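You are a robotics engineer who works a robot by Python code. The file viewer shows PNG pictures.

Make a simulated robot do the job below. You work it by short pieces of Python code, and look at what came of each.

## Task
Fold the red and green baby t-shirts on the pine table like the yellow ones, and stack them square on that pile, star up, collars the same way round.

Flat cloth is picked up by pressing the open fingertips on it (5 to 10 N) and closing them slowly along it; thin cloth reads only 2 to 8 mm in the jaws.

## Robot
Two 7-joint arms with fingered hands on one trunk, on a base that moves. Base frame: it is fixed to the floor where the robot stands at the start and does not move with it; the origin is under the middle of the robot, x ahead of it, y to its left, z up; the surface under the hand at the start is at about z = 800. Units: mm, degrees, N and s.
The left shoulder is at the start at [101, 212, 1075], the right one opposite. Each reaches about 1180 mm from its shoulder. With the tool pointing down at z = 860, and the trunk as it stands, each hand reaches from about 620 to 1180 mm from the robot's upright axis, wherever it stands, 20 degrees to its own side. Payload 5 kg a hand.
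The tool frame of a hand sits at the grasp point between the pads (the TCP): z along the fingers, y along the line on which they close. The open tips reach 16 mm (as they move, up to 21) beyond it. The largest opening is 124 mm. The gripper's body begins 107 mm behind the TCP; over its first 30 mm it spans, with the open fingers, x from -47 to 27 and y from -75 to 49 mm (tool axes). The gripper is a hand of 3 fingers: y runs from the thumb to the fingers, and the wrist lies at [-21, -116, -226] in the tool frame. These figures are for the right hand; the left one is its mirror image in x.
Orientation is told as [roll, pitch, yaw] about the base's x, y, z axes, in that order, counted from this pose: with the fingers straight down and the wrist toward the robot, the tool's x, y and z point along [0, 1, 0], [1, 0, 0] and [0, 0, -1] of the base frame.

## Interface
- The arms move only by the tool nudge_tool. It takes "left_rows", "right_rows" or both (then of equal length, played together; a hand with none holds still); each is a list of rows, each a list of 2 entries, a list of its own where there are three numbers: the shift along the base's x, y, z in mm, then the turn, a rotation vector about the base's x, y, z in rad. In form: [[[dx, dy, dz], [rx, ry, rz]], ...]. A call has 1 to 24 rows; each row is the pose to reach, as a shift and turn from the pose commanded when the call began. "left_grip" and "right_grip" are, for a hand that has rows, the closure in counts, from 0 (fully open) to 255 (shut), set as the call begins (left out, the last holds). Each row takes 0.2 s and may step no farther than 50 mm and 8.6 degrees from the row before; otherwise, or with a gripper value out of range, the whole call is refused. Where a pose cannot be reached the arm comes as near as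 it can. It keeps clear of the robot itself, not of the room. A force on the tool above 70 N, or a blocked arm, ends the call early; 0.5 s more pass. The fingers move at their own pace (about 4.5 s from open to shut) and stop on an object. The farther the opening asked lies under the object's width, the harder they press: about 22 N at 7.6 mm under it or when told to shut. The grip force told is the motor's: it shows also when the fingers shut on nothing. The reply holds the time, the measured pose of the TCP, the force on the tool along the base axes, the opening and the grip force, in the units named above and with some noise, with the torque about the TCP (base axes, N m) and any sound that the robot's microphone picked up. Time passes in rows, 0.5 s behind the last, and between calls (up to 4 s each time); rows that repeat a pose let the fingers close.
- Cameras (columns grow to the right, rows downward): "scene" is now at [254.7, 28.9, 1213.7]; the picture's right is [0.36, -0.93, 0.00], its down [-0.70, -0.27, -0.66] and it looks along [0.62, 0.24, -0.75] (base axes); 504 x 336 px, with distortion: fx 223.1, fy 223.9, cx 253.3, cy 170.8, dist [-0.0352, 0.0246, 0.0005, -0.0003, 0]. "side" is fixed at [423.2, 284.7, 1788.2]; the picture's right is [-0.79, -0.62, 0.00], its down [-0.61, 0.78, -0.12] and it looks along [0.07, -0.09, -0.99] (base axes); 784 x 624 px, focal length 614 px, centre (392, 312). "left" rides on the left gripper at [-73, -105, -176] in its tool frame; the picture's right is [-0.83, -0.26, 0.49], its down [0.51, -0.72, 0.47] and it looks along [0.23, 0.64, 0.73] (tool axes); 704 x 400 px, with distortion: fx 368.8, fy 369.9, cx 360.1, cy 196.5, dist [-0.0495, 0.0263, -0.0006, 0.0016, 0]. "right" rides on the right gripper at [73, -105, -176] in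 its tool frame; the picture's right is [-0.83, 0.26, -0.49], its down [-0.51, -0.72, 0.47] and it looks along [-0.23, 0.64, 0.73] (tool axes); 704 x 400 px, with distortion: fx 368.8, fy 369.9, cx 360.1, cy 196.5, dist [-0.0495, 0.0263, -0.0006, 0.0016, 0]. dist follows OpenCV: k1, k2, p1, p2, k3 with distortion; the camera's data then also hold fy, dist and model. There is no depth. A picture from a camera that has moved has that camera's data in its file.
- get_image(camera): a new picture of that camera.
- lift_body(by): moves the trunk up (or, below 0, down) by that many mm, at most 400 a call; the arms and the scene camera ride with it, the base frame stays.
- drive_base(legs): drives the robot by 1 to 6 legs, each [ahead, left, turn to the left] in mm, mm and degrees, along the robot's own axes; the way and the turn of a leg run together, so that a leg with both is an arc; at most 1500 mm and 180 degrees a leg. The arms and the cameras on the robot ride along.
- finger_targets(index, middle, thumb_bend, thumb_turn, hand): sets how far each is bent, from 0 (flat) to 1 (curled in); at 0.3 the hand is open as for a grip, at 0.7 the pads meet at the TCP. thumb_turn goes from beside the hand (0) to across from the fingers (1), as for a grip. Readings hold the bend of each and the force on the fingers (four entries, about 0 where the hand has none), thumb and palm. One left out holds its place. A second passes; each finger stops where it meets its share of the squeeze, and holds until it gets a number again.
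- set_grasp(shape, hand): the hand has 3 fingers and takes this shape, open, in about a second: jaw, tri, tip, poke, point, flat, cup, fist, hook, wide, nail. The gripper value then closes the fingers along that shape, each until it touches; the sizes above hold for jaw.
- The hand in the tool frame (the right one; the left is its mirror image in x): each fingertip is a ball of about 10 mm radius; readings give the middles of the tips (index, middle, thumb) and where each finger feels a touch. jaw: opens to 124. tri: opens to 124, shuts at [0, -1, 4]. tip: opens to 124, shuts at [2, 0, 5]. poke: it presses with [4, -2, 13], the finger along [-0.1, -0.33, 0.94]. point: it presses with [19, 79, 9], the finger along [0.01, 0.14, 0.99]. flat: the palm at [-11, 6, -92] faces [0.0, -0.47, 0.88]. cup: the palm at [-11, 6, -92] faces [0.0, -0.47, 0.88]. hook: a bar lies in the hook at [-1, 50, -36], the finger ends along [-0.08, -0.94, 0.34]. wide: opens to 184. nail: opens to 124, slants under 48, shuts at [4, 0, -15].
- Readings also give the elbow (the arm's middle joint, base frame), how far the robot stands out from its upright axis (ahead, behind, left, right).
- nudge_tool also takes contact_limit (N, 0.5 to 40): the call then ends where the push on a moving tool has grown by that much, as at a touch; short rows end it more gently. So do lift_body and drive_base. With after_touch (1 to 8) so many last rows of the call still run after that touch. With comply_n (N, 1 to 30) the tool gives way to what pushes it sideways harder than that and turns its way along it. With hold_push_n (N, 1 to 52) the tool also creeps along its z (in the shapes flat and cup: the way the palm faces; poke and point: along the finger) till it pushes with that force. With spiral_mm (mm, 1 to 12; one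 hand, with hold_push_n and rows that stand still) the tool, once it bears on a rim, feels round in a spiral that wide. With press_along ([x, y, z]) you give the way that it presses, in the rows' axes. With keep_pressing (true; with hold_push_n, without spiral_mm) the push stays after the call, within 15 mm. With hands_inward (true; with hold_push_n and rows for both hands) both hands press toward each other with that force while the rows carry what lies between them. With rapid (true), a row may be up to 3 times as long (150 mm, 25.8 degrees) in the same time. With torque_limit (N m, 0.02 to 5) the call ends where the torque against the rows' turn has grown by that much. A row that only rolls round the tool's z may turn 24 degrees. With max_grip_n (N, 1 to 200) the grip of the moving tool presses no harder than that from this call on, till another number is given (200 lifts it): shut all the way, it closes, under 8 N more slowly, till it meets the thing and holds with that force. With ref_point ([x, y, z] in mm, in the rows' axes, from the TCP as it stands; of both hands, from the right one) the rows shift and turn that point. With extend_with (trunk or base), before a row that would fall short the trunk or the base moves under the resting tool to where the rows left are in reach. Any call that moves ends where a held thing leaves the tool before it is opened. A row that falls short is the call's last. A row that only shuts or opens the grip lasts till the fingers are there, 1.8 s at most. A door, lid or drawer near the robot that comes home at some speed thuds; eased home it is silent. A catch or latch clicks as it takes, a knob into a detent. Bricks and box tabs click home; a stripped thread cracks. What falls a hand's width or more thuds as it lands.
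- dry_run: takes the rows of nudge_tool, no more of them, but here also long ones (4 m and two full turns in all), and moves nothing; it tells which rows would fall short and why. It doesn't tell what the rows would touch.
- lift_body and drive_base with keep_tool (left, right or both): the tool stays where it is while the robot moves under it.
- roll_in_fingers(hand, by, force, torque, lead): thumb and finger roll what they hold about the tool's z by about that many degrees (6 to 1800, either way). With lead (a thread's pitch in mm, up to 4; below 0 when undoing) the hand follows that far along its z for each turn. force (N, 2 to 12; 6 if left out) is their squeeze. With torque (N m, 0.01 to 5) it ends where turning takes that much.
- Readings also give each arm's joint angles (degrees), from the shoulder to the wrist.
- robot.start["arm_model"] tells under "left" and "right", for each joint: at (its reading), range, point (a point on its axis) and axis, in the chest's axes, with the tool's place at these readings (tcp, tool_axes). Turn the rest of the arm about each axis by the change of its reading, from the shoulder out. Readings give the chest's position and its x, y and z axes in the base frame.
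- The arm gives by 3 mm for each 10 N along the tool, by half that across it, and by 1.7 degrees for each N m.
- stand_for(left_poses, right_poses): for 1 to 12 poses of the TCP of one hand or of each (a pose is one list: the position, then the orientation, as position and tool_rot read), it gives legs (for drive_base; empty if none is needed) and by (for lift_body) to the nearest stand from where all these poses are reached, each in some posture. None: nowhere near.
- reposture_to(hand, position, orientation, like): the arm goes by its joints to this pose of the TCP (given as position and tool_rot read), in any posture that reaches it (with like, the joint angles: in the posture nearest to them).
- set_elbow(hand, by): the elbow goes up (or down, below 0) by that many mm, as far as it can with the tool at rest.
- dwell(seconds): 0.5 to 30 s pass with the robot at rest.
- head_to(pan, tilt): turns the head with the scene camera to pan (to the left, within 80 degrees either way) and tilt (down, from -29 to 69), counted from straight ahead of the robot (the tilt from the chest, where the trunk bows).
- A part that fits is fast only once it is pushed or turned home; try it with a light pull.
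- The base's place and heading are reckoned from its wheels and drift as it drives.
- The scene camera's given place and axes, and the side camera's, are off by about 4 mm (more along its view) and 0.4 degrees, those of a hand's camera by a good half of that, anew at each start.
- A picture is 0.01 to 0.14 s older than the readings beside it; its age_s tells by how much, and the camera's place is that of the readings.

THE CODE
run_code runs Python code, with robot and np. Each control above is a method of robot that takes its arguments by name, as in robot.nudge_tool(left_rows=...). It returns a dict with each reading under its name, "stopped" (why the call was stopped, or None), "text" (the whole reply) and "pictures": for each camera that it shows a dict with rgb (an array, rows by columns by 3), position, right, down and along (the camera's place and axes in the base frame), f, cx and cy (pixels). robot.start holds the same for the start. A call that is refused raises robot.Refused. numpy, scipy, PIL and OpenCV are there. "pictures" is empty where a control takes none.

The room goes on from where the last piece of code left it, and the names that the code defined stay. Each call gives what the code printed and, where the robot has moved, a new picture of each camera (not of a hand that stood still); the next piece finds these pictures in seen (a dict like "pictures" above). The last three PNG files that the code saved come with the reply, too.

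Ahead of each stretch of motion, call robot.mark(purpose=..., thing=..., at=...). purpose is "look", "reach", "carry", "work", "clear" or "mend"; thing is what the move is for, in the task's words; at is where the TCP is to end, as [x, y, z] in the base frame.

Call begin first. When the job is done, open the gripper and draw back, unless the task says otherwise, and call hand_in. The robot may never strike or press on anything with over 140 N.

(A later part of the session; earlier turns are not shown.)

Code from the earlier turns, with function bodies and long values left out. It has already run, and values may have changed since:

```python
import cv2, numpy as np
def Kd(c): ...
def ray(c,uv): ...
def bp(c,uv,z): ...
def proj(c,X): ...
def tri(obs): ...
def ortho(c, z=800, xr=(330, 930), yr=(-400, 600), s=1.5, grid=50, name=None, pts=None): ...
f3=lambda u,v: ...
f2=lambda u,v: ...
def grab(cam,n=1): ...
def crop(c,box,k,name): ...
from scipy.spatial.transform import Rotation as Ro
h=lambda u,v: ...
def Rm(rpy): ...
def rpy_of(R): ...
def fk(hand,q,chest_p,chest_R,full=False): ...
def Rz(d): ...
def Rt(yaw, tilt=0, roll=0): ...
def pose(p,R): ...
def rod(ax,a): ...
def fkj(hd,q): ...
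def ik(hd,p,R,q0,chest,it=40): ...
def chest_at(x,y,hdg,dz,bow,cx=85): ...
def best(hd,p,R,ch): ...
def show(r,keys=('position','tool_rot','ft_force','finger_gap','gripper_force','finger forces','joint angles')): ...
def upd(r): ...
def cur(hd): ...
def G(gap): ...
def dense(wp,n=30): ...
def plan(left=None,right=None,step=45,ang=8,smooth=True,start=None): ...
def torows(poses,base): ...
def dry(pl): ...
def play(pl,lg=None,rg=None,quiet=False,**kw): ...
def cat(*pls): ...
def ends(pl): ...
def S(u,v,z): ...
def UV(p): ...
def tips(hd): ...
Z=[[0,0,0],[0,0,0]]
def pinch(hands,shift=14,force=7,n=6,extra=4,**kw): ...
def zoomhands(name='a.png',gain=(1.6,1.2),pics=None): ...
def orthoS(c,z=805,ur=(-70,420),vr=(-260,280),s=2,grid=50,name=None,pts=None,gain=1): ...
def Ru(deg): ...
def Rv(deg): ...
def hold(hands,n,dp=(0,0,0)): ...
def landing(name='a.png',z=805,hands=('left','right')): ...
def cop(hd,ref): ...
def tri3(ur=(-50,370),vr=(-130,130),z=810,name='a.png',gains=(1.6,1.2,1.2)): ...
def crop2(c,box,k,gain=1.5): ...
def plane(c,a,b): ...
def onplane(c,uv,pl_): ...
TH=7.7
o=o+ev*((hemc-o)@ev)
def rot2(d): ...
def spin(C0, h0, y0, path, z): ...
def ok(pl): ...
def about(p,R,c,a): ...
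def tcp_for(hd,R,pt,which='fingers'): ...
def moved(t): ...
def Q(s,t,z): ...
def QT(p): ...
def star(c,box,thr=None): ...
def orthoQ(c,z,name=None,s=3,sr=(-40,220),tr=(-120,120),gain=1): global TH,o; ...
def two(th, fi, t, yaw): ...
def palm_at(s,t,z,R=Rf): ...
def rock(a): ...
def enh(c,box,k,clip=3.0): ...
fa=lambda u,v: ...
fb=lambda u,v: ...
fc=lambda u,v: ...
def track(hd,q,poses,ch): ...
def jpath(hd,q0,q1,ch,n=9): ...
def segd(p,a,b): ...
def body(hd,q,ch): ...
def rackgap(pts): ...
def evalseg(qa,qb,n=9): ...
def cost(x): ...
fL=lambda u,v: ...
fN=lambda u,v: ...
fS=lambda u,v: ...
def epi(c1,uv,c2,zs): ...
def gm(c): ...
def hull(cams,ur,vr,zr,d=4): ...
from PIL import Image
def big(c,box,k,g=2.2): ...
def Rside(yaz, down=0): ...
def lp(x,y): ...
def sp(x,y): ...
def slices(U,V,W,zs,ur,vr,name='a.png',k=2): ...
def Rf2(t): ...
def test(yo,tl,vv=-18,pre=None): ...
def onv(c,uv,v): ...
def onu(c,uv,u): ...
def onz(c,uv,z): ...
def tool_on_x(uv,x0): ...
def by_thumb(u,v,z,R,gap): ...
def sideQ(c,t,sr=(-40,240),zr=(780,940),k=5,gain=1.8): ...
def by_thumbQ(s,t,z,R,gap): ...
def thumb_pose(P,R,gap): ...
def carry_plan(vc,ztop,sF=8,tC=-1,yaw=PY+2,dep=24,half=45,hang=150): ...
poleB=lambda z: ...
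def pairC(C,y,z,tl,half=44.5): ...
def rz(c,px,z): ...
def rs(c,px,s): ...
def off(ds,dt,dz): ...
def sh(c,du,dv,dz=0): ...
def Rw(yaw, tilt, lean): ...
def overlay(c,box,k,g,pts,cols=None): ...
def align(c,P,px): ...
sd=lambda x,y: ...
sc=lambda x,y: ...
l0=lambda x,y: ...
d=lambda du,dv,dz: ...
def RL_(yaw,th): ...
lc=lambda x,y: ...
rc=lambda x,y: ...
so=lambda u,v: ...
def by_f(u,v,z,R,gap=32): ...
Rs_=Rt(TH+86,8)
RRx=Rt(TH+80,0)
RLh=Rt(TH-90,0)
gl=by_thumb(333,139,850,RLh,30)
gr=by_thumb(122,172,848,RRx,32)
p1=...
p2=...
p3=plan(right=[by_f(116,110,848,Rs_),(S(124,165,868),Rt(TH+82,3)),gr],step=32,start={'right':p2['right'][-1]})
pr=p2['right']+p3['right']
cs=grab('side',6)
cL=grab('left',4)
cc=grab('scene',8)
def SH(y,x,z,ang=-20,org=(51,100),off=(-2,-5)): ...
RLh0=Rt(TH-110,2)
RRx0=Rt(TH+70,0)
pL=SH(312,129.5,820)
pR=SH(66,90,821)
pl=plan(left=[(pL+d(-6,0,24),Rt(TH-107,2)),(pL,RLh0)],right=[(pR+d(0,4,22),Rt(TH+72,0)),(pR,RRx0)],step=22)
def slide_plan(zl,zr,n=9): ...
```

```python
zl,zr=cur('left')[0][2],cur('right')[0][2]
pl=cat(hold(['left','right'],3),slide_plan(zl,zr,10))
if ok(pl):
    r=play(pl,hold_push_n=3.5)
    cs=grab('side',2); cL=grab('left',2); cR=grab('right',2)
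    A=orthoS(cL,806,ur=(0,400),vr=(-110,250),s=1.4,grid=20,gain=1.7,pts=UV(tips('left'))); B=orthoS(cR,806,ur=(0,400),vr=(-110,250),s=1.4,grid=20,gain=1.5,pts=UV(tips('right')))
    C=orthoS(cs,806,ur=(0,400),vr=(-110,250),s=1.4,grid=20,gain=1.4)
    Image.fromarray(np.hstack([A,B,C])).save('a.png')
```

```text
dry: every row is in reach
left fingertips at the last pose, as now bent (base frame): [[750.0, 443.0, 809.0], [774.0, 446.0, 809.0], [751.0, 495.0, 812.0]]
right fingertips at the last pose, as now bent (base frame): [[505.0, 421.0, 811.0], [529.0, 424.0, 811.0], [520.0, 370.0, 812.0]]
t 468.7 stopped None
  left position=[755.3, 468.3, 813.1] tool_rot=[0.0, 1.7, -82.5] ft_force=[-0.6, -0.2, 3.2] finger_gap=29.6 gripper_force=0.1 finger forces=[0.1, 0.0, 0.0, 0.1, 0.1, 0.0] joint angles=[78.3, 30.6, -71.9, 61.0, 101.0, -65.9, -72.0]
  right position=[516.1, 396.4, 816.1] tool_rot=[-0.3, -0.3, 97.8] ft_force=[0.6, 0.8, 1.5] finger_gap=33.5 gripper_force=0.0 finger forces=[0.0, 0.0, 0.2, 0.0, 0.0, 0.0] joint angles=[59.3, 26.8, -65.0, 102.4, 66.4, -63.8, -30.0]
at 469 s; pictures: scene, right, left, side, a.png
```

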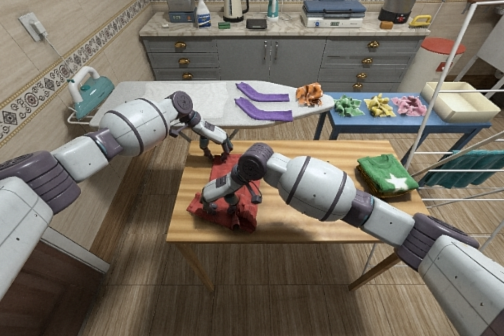

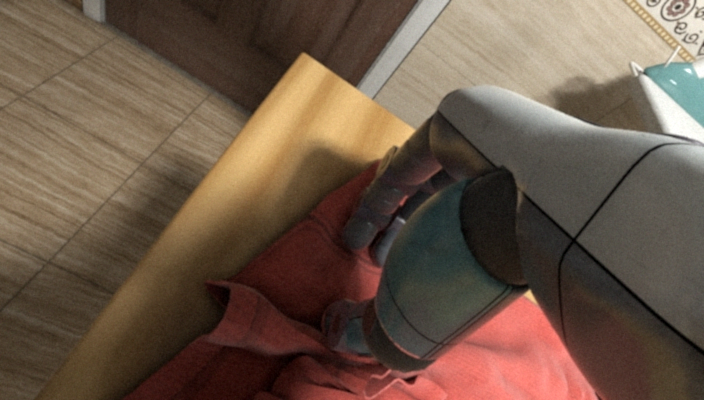

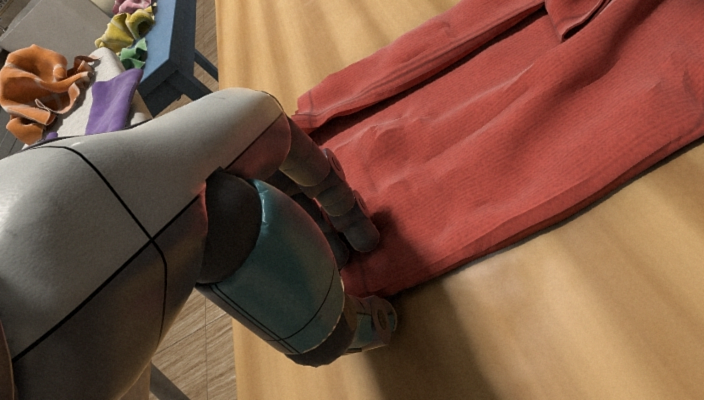

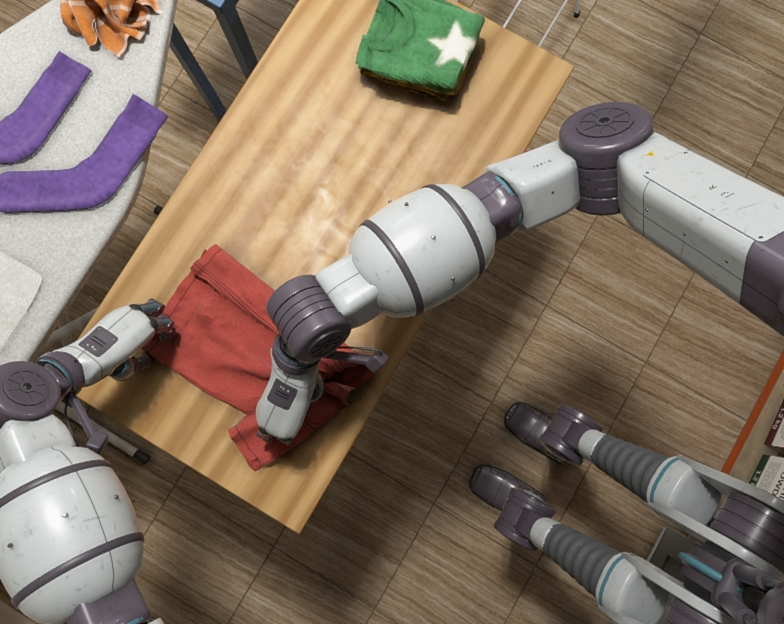

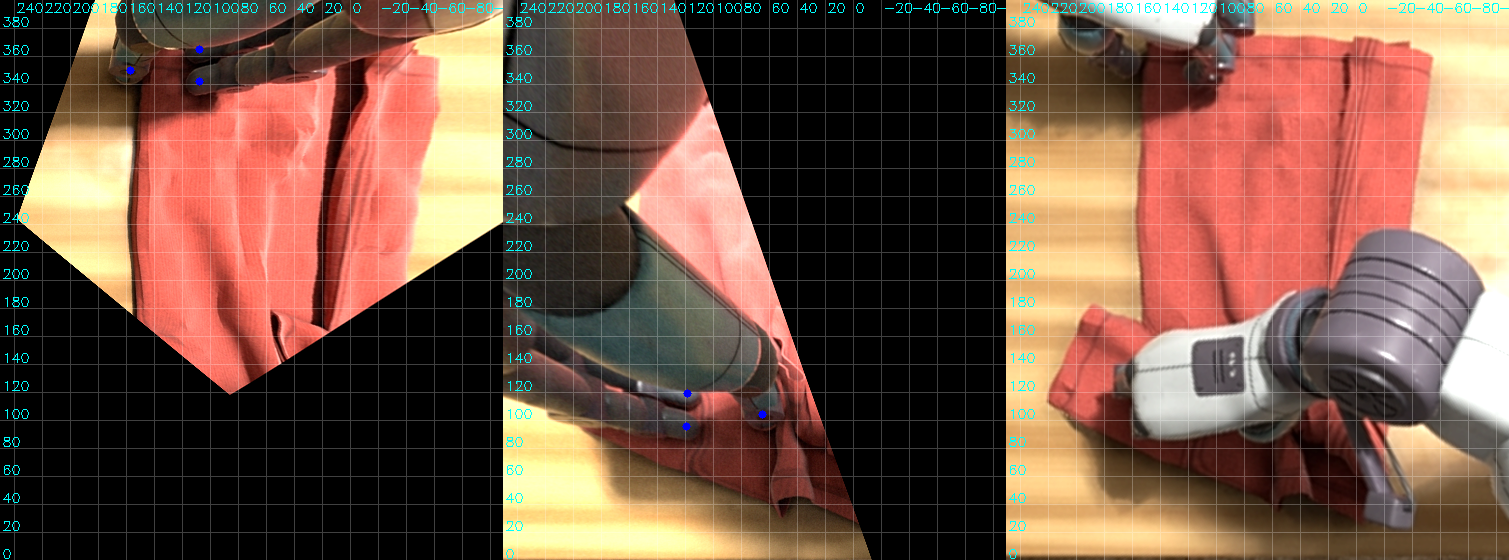

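```python
a,Ra=cur('left'); b,Rb=cur('right')
n=6
pl={'left':[(a+d(4,-2,0)*(i+1)/n,Rz(-4*(i+1)/n)@Ra) for i in range(n)],'right':[(b+d(9,28,0)*(i+1)/n,Rz(-6*(i+1)/n)@Rb) for i in range(n)]}
if ok(pl):
    r=play(pl,hold_push_n=3.5)
    cs=grab('side',2); cL=grab('left',2); cR=grab('right',2)
    orthoS(cs,806,ur=(0,400),vr=(-110,290),s=3,grid=20,gain=1.4,name='a.png')
```

```text
dry: every row is in reach
left fingertips at the last pose, as now bent (base frame): [[752.0, 443.0, 805.0], [775.0, 445.0, 805.0], [757.0, 494.0, 808.0]]
right fingertips at the last pose, as now bent (base frame): [[513.0, 451.0, 811.0], [537.0, 452.0, 810.0], [522.0, 397.0, 811.0]]
t 470.6 stopped None
  left position=[759.2, 467.7, 813.2] tool_rot=[0.0, 1.8, -86.3] ft_force=[-1.0, 0.4, 2.3] finger_gap=30.4 gripper_force=0.0 finger forces=[0.1, 0.0, 0.0, 0.0, 0.0, 0.0] joint angles=[78.9, 29.0, -71.6, 58.1, 101.7, -68.7, -76.5]
  right position=[521.3, 424.6, 815.8] tool_rot=[0.2, 0.0, 91.8] ft_force=[-0.6, -1.2, 4.9] finger_gap=30.8 gripper_force=0.0 finger forces=[0.0, 0.0, 0.1, 0.1, 0.0, 0.1] joint angles=[59.1, 23.7, -64.9, 101.0, 61.0, -63.5, -22.2]
at 471 s; pictures: scene, right, left, side, a.png
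```

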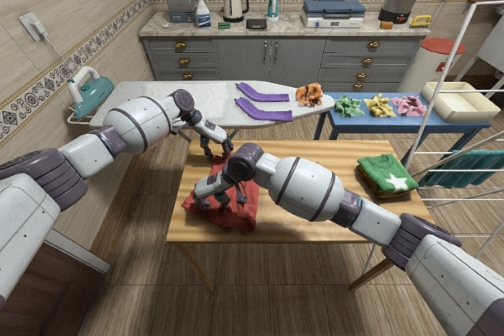

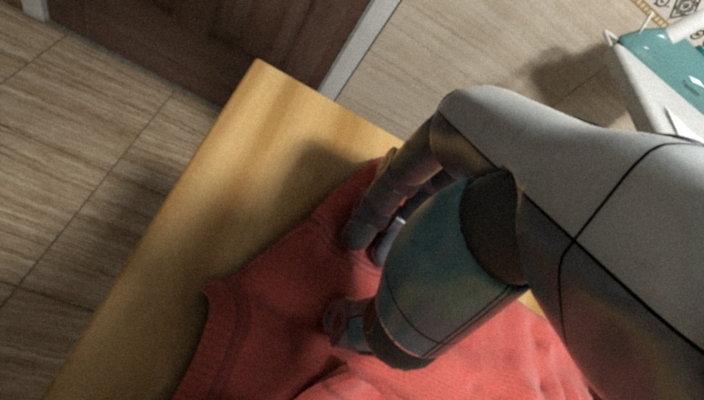

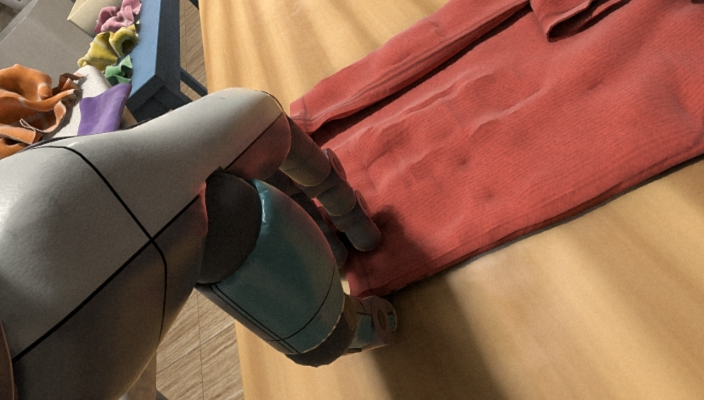

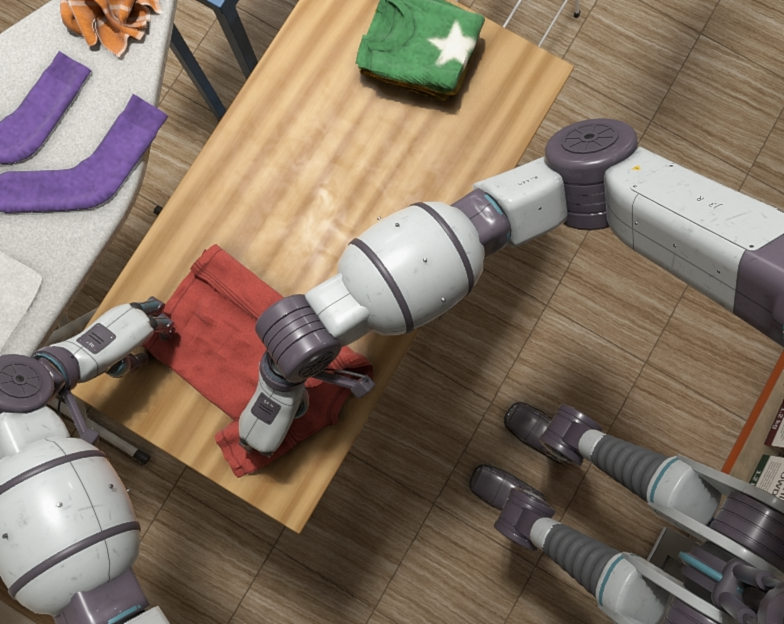

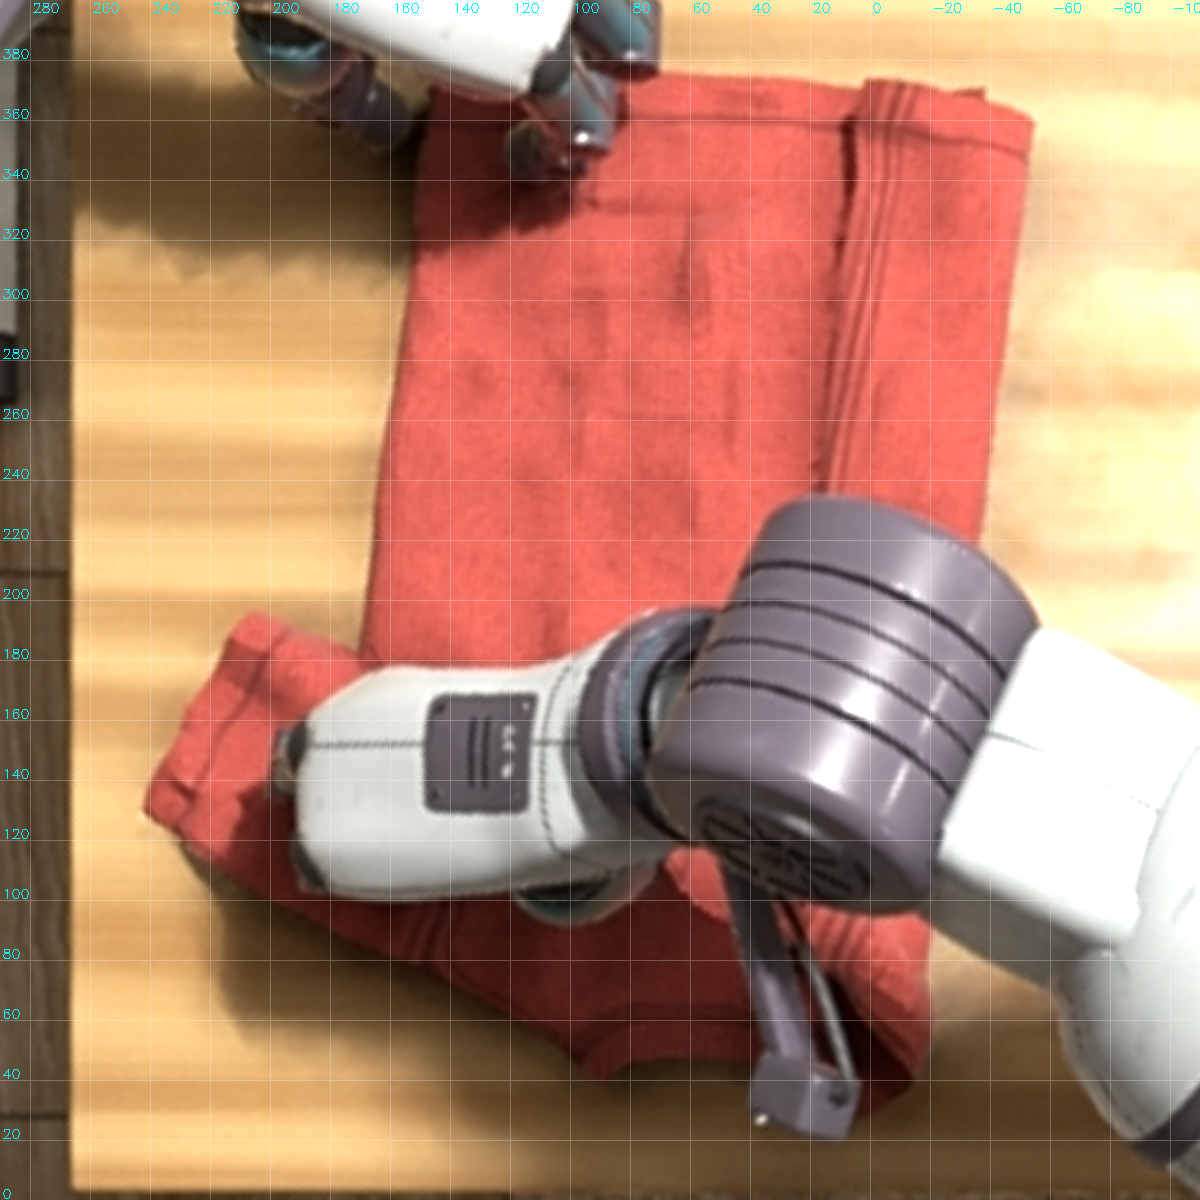

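```python
b,Rb=cur('right'); RRx=Rt(TH+74,0)
gr=by_thumb(137,200,815,RRx,31)
pl=plan(right=[(b+d(0,3,18),Rb),((b+gr[0])/2+d(0,0,30),Rt(TH+79,0)),(gr[0]+d(0,-3,18),RRx),gr],step=24)
if ok(pl):
    robot.mark(purpose='reach',thing='red t-shirt',at=gr[0].round().tolist())
    r=play(pl,quiet=True)
    r=upd(robot.nudge_tool(left_rows=[Z]*4,right_rows=[Z]*4,hold_push_n=8)); show(r)
    zoomhands('b.png',gain=(1.6,1.6))
    for hd in ('left','right'): print(hd,UV(tips(hd)).round(0).tolist(),tips(hd)[:,2].round(0))
```

```text
dry: every row is in reach
right fingertips at the last pose, as now bent (base frame): [[535.0, 560.0, 812.0], [558.0, 557.0, 812.0], [535.0, 508.0, 814.0]]
t 474.4 stopped None
  left position=[759.7, 466.9, 812.9] tool_rot=[0.1, 1.5, -86.2] ft_force=[1.8, 0.2, 8.7] finger_gap=29.6 gripper_force=0.0 finger forces=[0.1, 0.0, 0.0, 0.0, 0.0, 0.1] joint angles=[78.7, 28.8, -71.4, 57.7, 101.9, -68.7, -76.8]
  right position=[538.5, 533.0, 815.0] tool_rot=[-0.3, 0.1, 81.5] ft_force=[0.3, -1.1, 10.9] finger_gap=32.1 gripper_force=0.1 finger forces=[0.0, 0.1, 0.0, 0.1, 0.0, 0.0] joint angles=[60.3, 11.3, -65.8, 91.7, 48.7, -63.3, -8.8]
left [[344.0, 108.0], [369.0, 105.0], [356.0, 155.0]] [806. 807. 809.]
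right [[142.0, 252.0], [166.0, 246.0], [138.0, 198.0]] [810. 810. 811.]
at 474 s; pictures: scene, right, side, b.png
```

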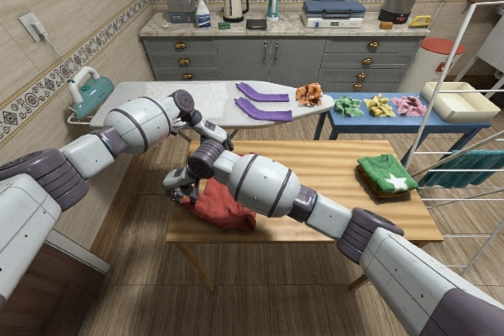

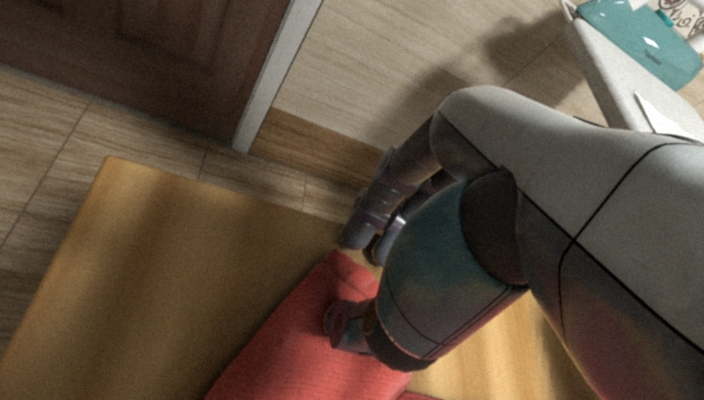

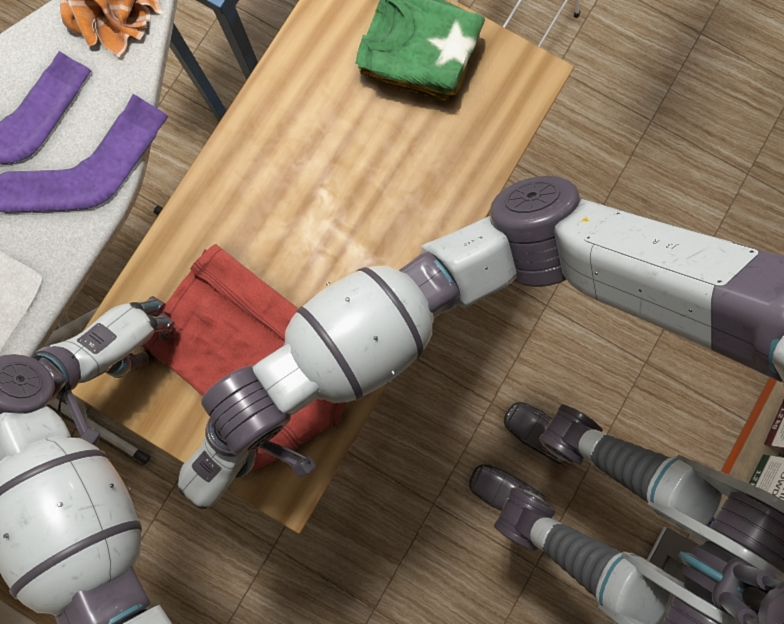

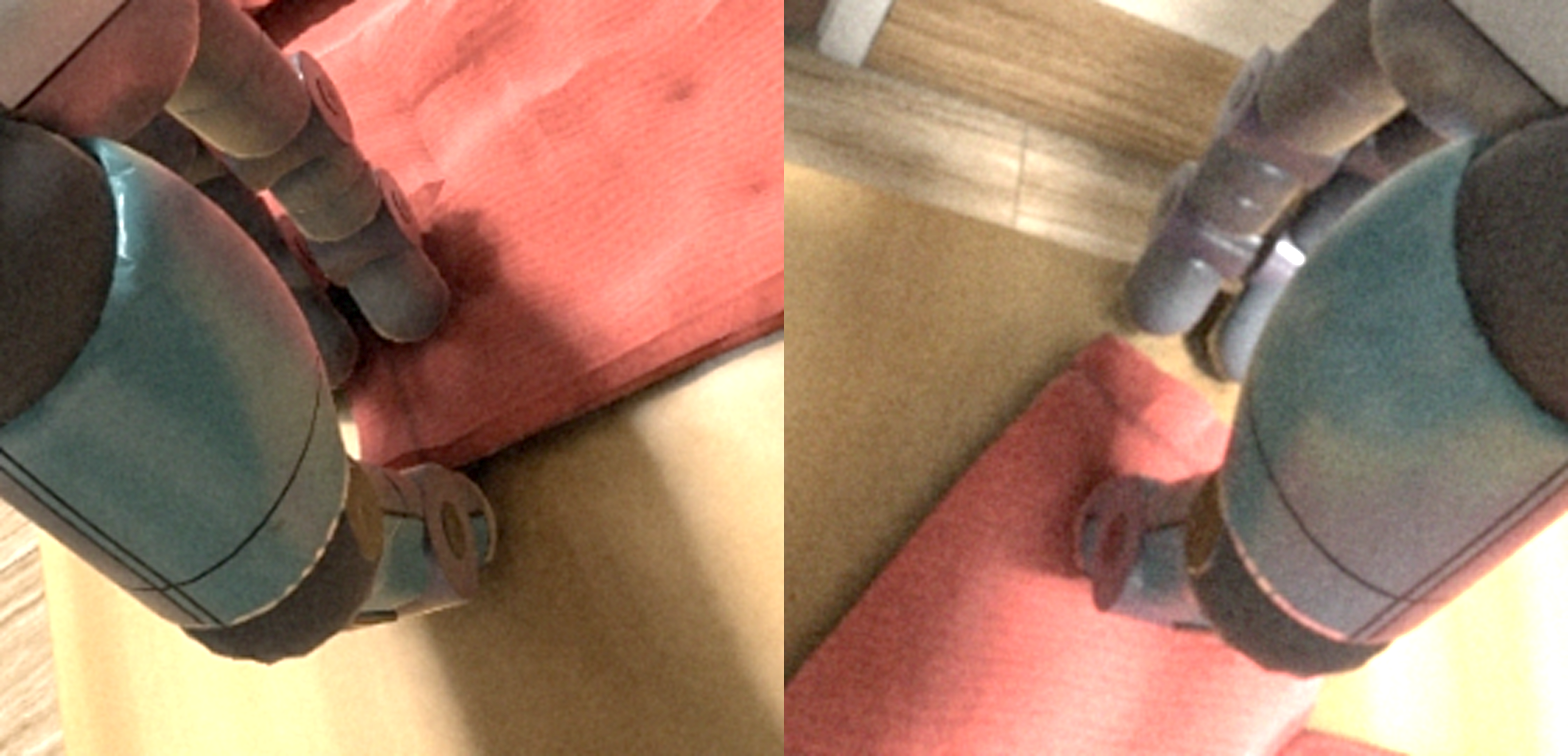

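```python
a,Ra=cur('left'); RLh=Rt(TH-94,-2)
r=play({'left':[(a+d(0,0,0.5),RLh)]*2},hold_push_n=7,quiet=True)
r=pinch(['left','right'],shift={'left':18,'right':-17},force=7)
F7=dict(ang=-7,org=(34,45))
def Rax(th):
    ax=np.array([np.cos(np.radians(TH-7)),np.sin(np.radians(TH-7)),0]); return Ro.from_rotvec(ax*np.radians(th)).as_matrix()
def toSH(p):
    q=UV(p)-np.array([34-2,45-5]); c,s_=np.cos(np.radians(-7)),np.sin(np.radians(-7)); return np.array([q[0]*c+q[1]*s_,-q[0]*s_+q[1]*c]).round(1)
a,Ra=cur('left'); b,Rb=cur('right'); (yl,xl),(yr,xr)=toSH(a),toSH(b); print(yl,xl,yr,xr)
RLq=Rt(TH-96,0); RRq=Rt(TH+80,0)
WL=[(SH(yl,xl,826,**F7),Rax(1)@Ra),(SH(yl,xl-3,839,**F7),Rax(8)@RLq),(SH(yl,96,850,**F7),Rax(18)@RLq),(SH(yl,76,855,**F7),Rax(28)@RLq)]
WR=[(SH(yr,xr-1,836,**F7),Rax(1)@Rb),(SH(yr,xr-14,868,**F7),Rax(8)@Rt(TH+76,0)),(SH(yr+1,135,896,**F7),Rax(18)@RRq),(SH(yr+2,86,906,**F7),Rax(28)@RRq)]
WL2=[(SH(yl,50,849,**F7),Rax(42)@RLq),(SH(yl,30,837,**F7),Rax(52)@RLq)]
WR2=[(SH(yr+3,30,893,**F7),Rax(42)@RRq),(SH(yr+3,-8,862,**F7),Rax(52)@RRq)]
pl=plan(left=WL,right=WR,step=20,ang=6)
if not r['stopped'] and ok(cat(pl,plan(left=WL2,right=WR2,start=ends(pl)))):
    robot.mark(purpose='work',thing='red t-shirt',at=WR2[-1][0].round().tolist())
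    r=play(pl)
```

```text
t 477.7 stopped None
  left position=[760.4, 449.4, 812.5] tool_rot=[-0.1, -1.2, -86.6] ft_force=[-0.3, 1.0, 3.8] finger_gap=0.0 gripper_force=21.5 finger forces=[0.0, 0.0, 0.1, 0.1, 0.0, 0.0] joint angles=[77.7, 27.8, -69.7, 57.1, 103.2, -68.8, -78.0]
  right position=[536.5, 516.3, 814.9] tool_rot=[-0.3, -0.2, 81.5] ft_force=[-0.2, -1.2, 7.1] finger_gap=0.0 gripper_force=22.0 finger forces=[0.0, 0.0, 0.1, 0.1, 0.0, 0.0] joint angles=[59.6, 13.4, -65.4, 93.9, 49.1, -63.1, -8.9]
309.5 111.0 86.4 180.7
dry: every row is in reach
left fingertips at the last pose, as now bent (base frame): [[752.0, 372.0, 831.0], [777.0, 371.0, 828.0], [763.0, 378.0, 838.0]]
right fingertips at the last pose, as now bent (base frame): [[531.0, 335.0, 859.0], [557.0, 334.0, 857.0], [541.0, 324.0, 848.0]]
t 480.8 stopped None
  left position=[760.5, 414.2, 850.8] tool_rot=[0.4, 27.7, -88.3] ft_force=[-0.1, 0.0, -1.2] finger_gap=0.0 gripper_force=22.1 finger forces=[0.1, 0.1, 0.0, 0.1, 0.1, 0.1] joint angles=[88.4, 21.8, -84.9, 65.0, 82.3, -75.0, -54.1]
  right position=[538.9, 421.2, 901.1] tool_rot=[1.6, -27.7, 87.4] ft_force=[0.4, -0.2, -0.8] finger_gap=0.0 gripper_force=21.9 finger forces=[0.1, 0.0, 0.0, 0.1, 0.0, 0.1] joint angles=[50.0, 30.2, -52.1, 106.5, 79.3, -45.3, -36.6]
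at 481 s; pictures: scene, right, left, side
```

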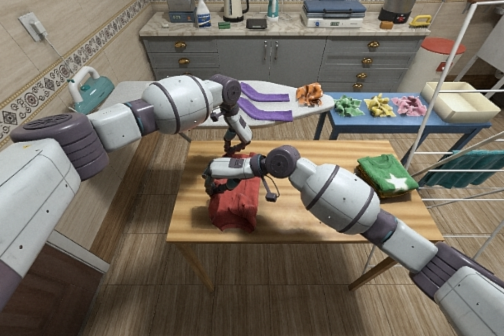

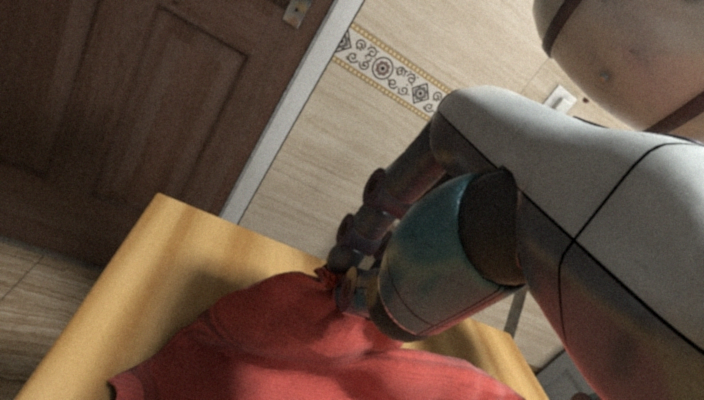

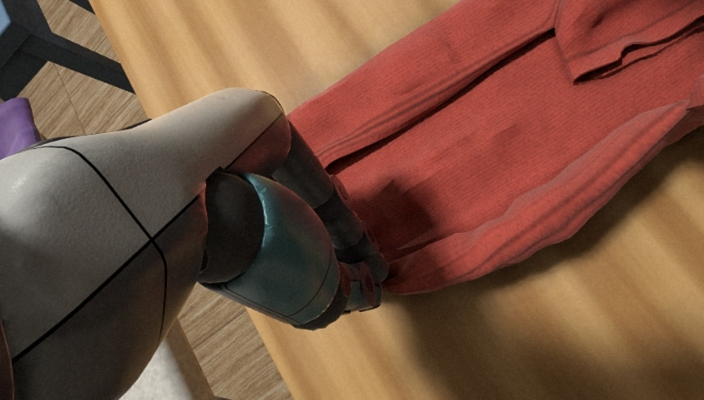

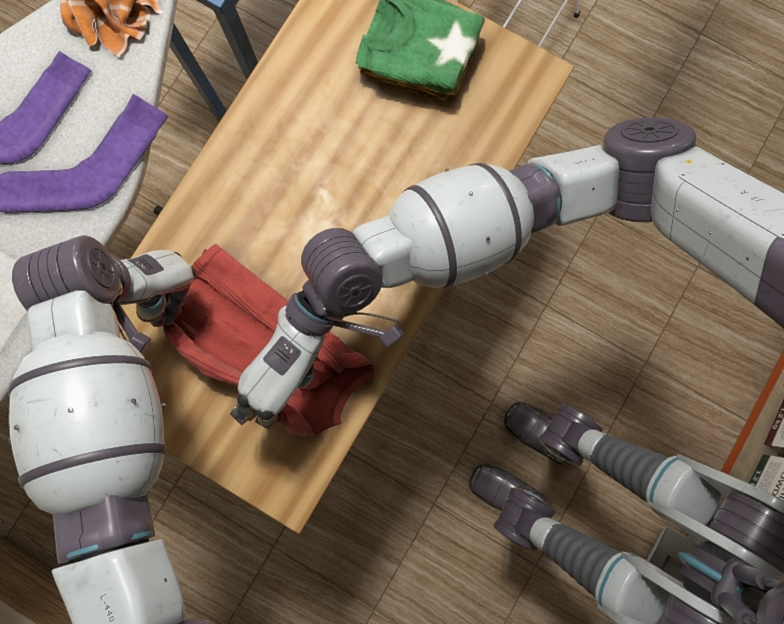

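```python
pl=plan(left=WL2,right=WR2,step=18,ang=6)
if ok(pl):
    r=play(pl)
    cs=grab('side',2); cL=grab('left',2); cR=grab('right',2); cc=grab('scene',3)
    def orthoF(c,z,ang,org,**kw):
        global o,TH
        so,sT=o,TH; o2=S(org[0],org[1],800); o,TH=o2,TH+ang
        try: im=orthoS(c,z,**kw)
        finally: o,TH=so,sT
        return im
    Image.fromarray(np.hstack([orthoF(cs,812,-7,(34,45),ur=(-30,370),vr=(-100,120),s=2.3,grid=20,gain=1.5),orthoF(cL,815,-7,(32,40),ur=(-30,370),vr=(-100,120),s=2.3,grid=20,gain=1.7),orthoF(cc,812,-7,(34,50),ur=(-30,370),vr=(-100,120),s=2.3,grid=20,gain=1.3)])).save('a.png')
```

```text
dry: every row is in reach
left fingertips at the last pose, as now bent (base frame): [[754.0, 371.0, 834.0], [777.0, 371.0, 832.0], [764.0, 378.0, 842.0]]
right fingertips at the last pose, as now bent (base frame): [[531.0, 336.0, 864.0], [557.0, 335.0, 862.0], [542.0, 325.0, 853.0]]
t 482.6 stopped None
  left position=[761.0, 368.7, 837.1] tool_rot=[1.5, 52.1, -87.4] ft_force=[0.2, -0.3, -1.5] finger_gap=0.0 gripper_force=21.9 finger forces=[0.0, 0.1, 0.0, 0.0, 0.0, 0.1] joint angles=[91.0, 7.5, -95.8, 56.4, 69.2, -84.8, -43.1]
  right position=[541.5, 327.6, 862.3] tool_rot=[3.8, -52.2, 85.9] ft_force=[0.4, -0.2, -0.7] finger_gap=0.0 gripper_force=21.6 finger forces=[0.0, 0.0, 0.0, 0.0, 0.0, 0.1] joint angles=[29.9, 30.1, -32.1, 97.6, 119.4, -49.9, -84.3]
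at 483 s; pictures: scene, right, left, side, a.png
```

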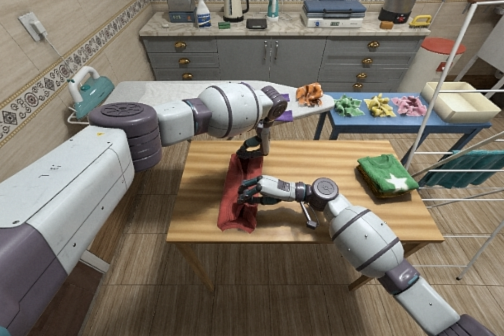

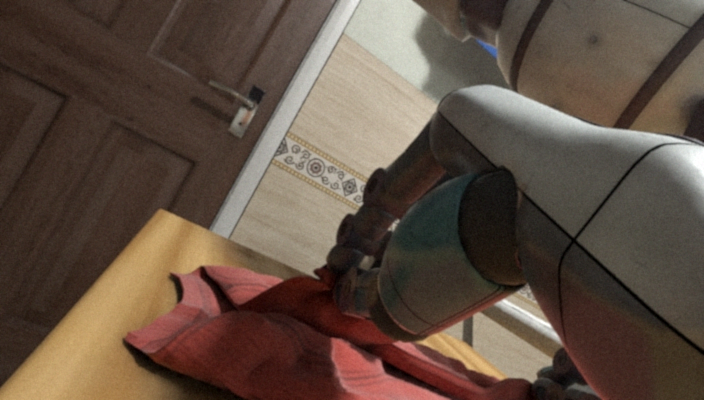

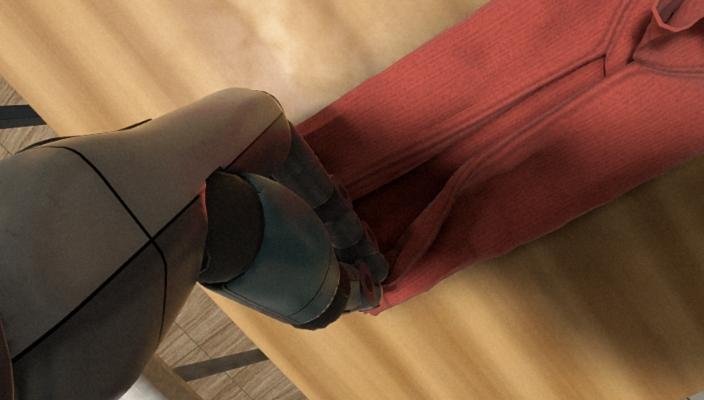

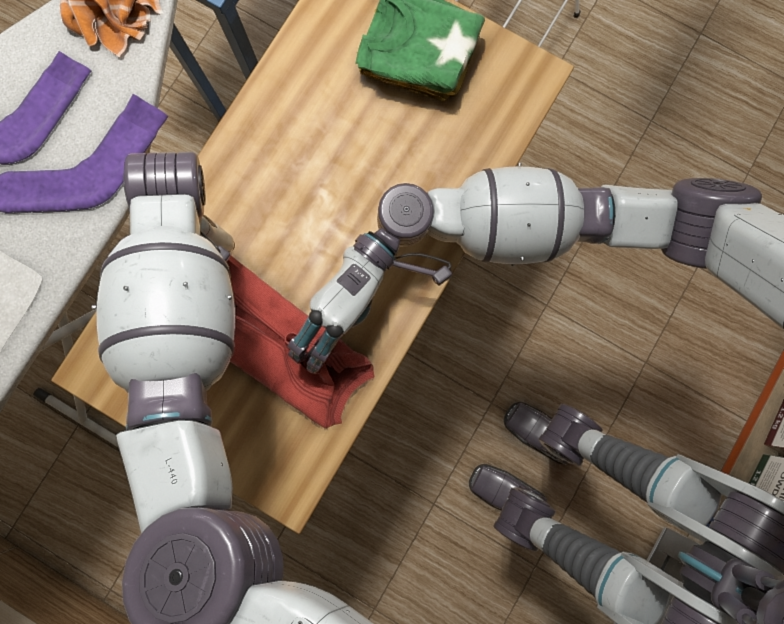

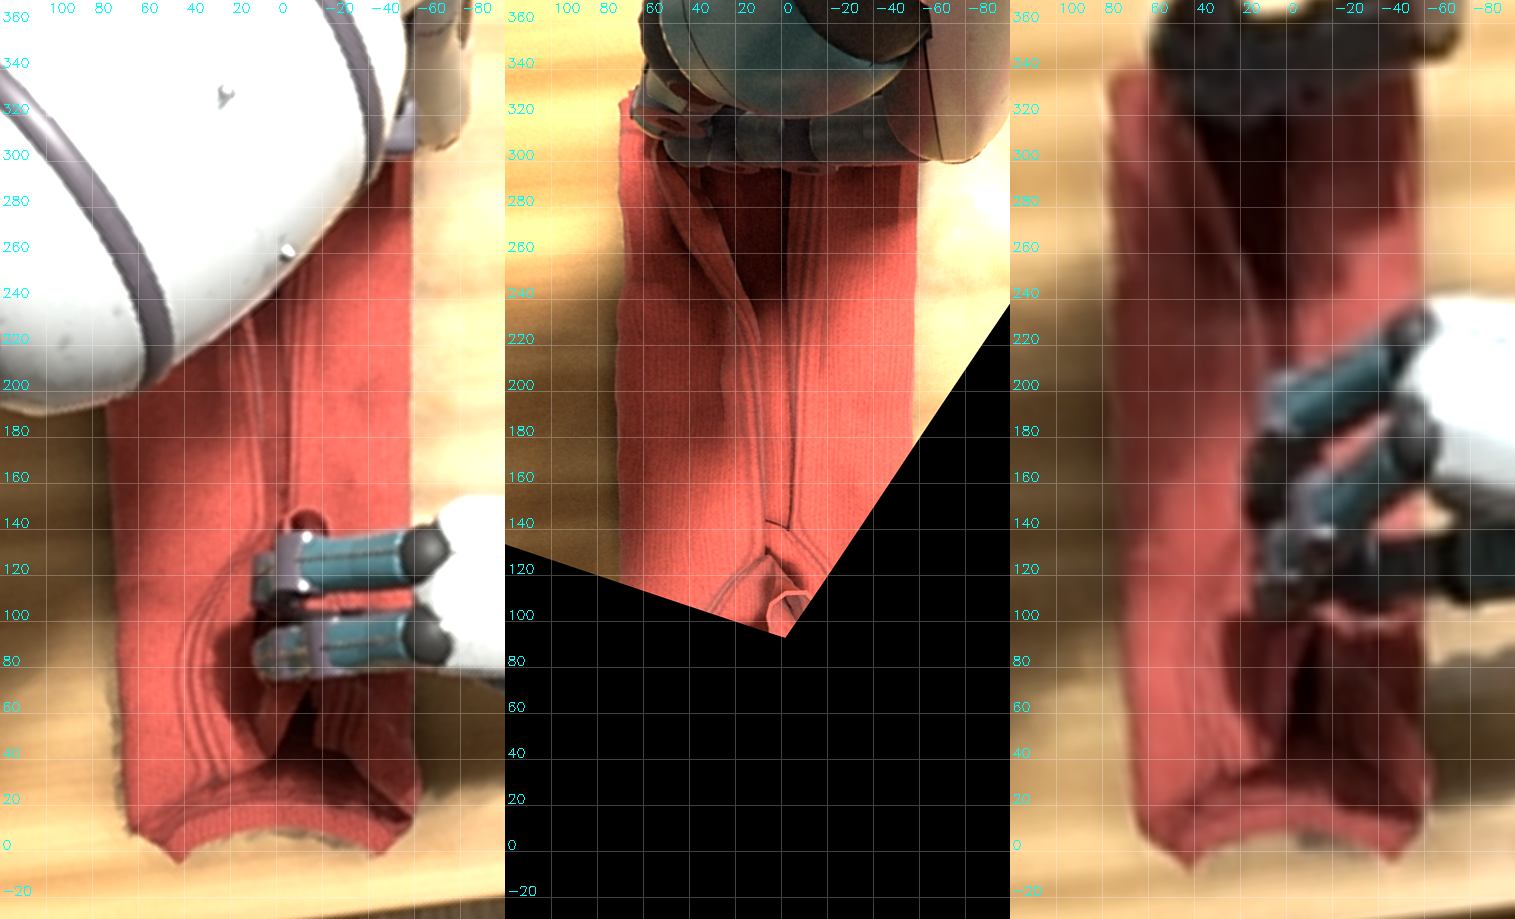

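```python
a,Ra=cur('left'); b,Rb=cur('right')
RLp=Rt(TH-97,0)
p1={'left':[(a+d(0,-1*i,2.2*i),Ra) for i in range(1,6)],'right':[(b+d(-0.3*i,-2.4*i,1.6*i),Rb) for i in range(1,6)]}
WL=[(a+d(-2,-30,32),Ra),(SH(262,-8,900,**F7),Rax(30)@RLq),(SH(205,2,890,**F7),Rax(10)@RLp),(SH(176,6.5,856,**F7),RLp)]
WR=[(b+d(-6,-50,22),Rb),(S(95,-100,905),Rt(TH+55,-28)),(S(60,-135,900),Rt(TH+20,-22)),(S(-25,-75,865),Rt(TH+10,-42))]
pl=cat(p1,plan(left=WL,right=WR,step=36,start=ends(p1)))
print(len(pl['left']))
if ok(pl):
    robot.mark(purpose='clear',thing='red t-shirt',at=WR[-1][0].round().tolist())
    r=play(pl,G(60),G(44))
    cs=grab('side',2); cL=grab('left',2); cR=grab('right',2); cc=grab('scene',3)
    Image.fromarray(np.hstack([orthoF(cs,812,-7,(34,45),ur=(-30,370),vr=(-100,120),s=2.3,grid=20,gain=1.5),orthoF(cL,815,-7,(32,40),ur=(-30,370),vr=(-100,120),s=2.3,grid=20,gain=1.7),orthoF(cc,812,-7,(34,50),ur=(-30,370),vr=(-100,120),s=2.3,grid=20,gain=1.3)])).save('a.png')
```

```text
19
dry: every row is in reach
left fingertips at the last pose, as now bent (base frame): [[621.0, 342.0, 853.0], [644.0, 341.0, 852.0], [631.0, 352.0, 853.0]]
right fingertips at the last pose, as now bent (base frame): [[415.0, 226.0, 865.0], [423.0, 201.0, 864.0], [407.0, 212.0, 857.0]]
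t 487.7 stopped None
  left position=[627.8, 344.5, 858.0] tool_rot=[0.0, -0.2, -89.3] ft_force=[-0.1, 0.1, 0.0] finger_gap=59.5 gripper_force=0.0 finger forces=[0.0, 0.1, 0.0, 0.0, 0.0, 0.0] joint angles=[75.3, 36.8, -73.7, 91.2, 94.0, -62.0, -53.8]
  right position=[410.9, 215.3, 865.8] tool_rot=[-0.1, -41.7, 17.7] ft_force=[0.3, -0.6, -0.6] finger_gap=42.8 gripper_force=0.1 finger forces=[0.0, 0.0, 0.0, 0.0, 0.1, 0.0] joint angles=[-20.9, 8.9, -18.3, 136.3, -30.6, -21.0, 26.4]
at 488 s; pictures: scene, right, left, side, a.png
```

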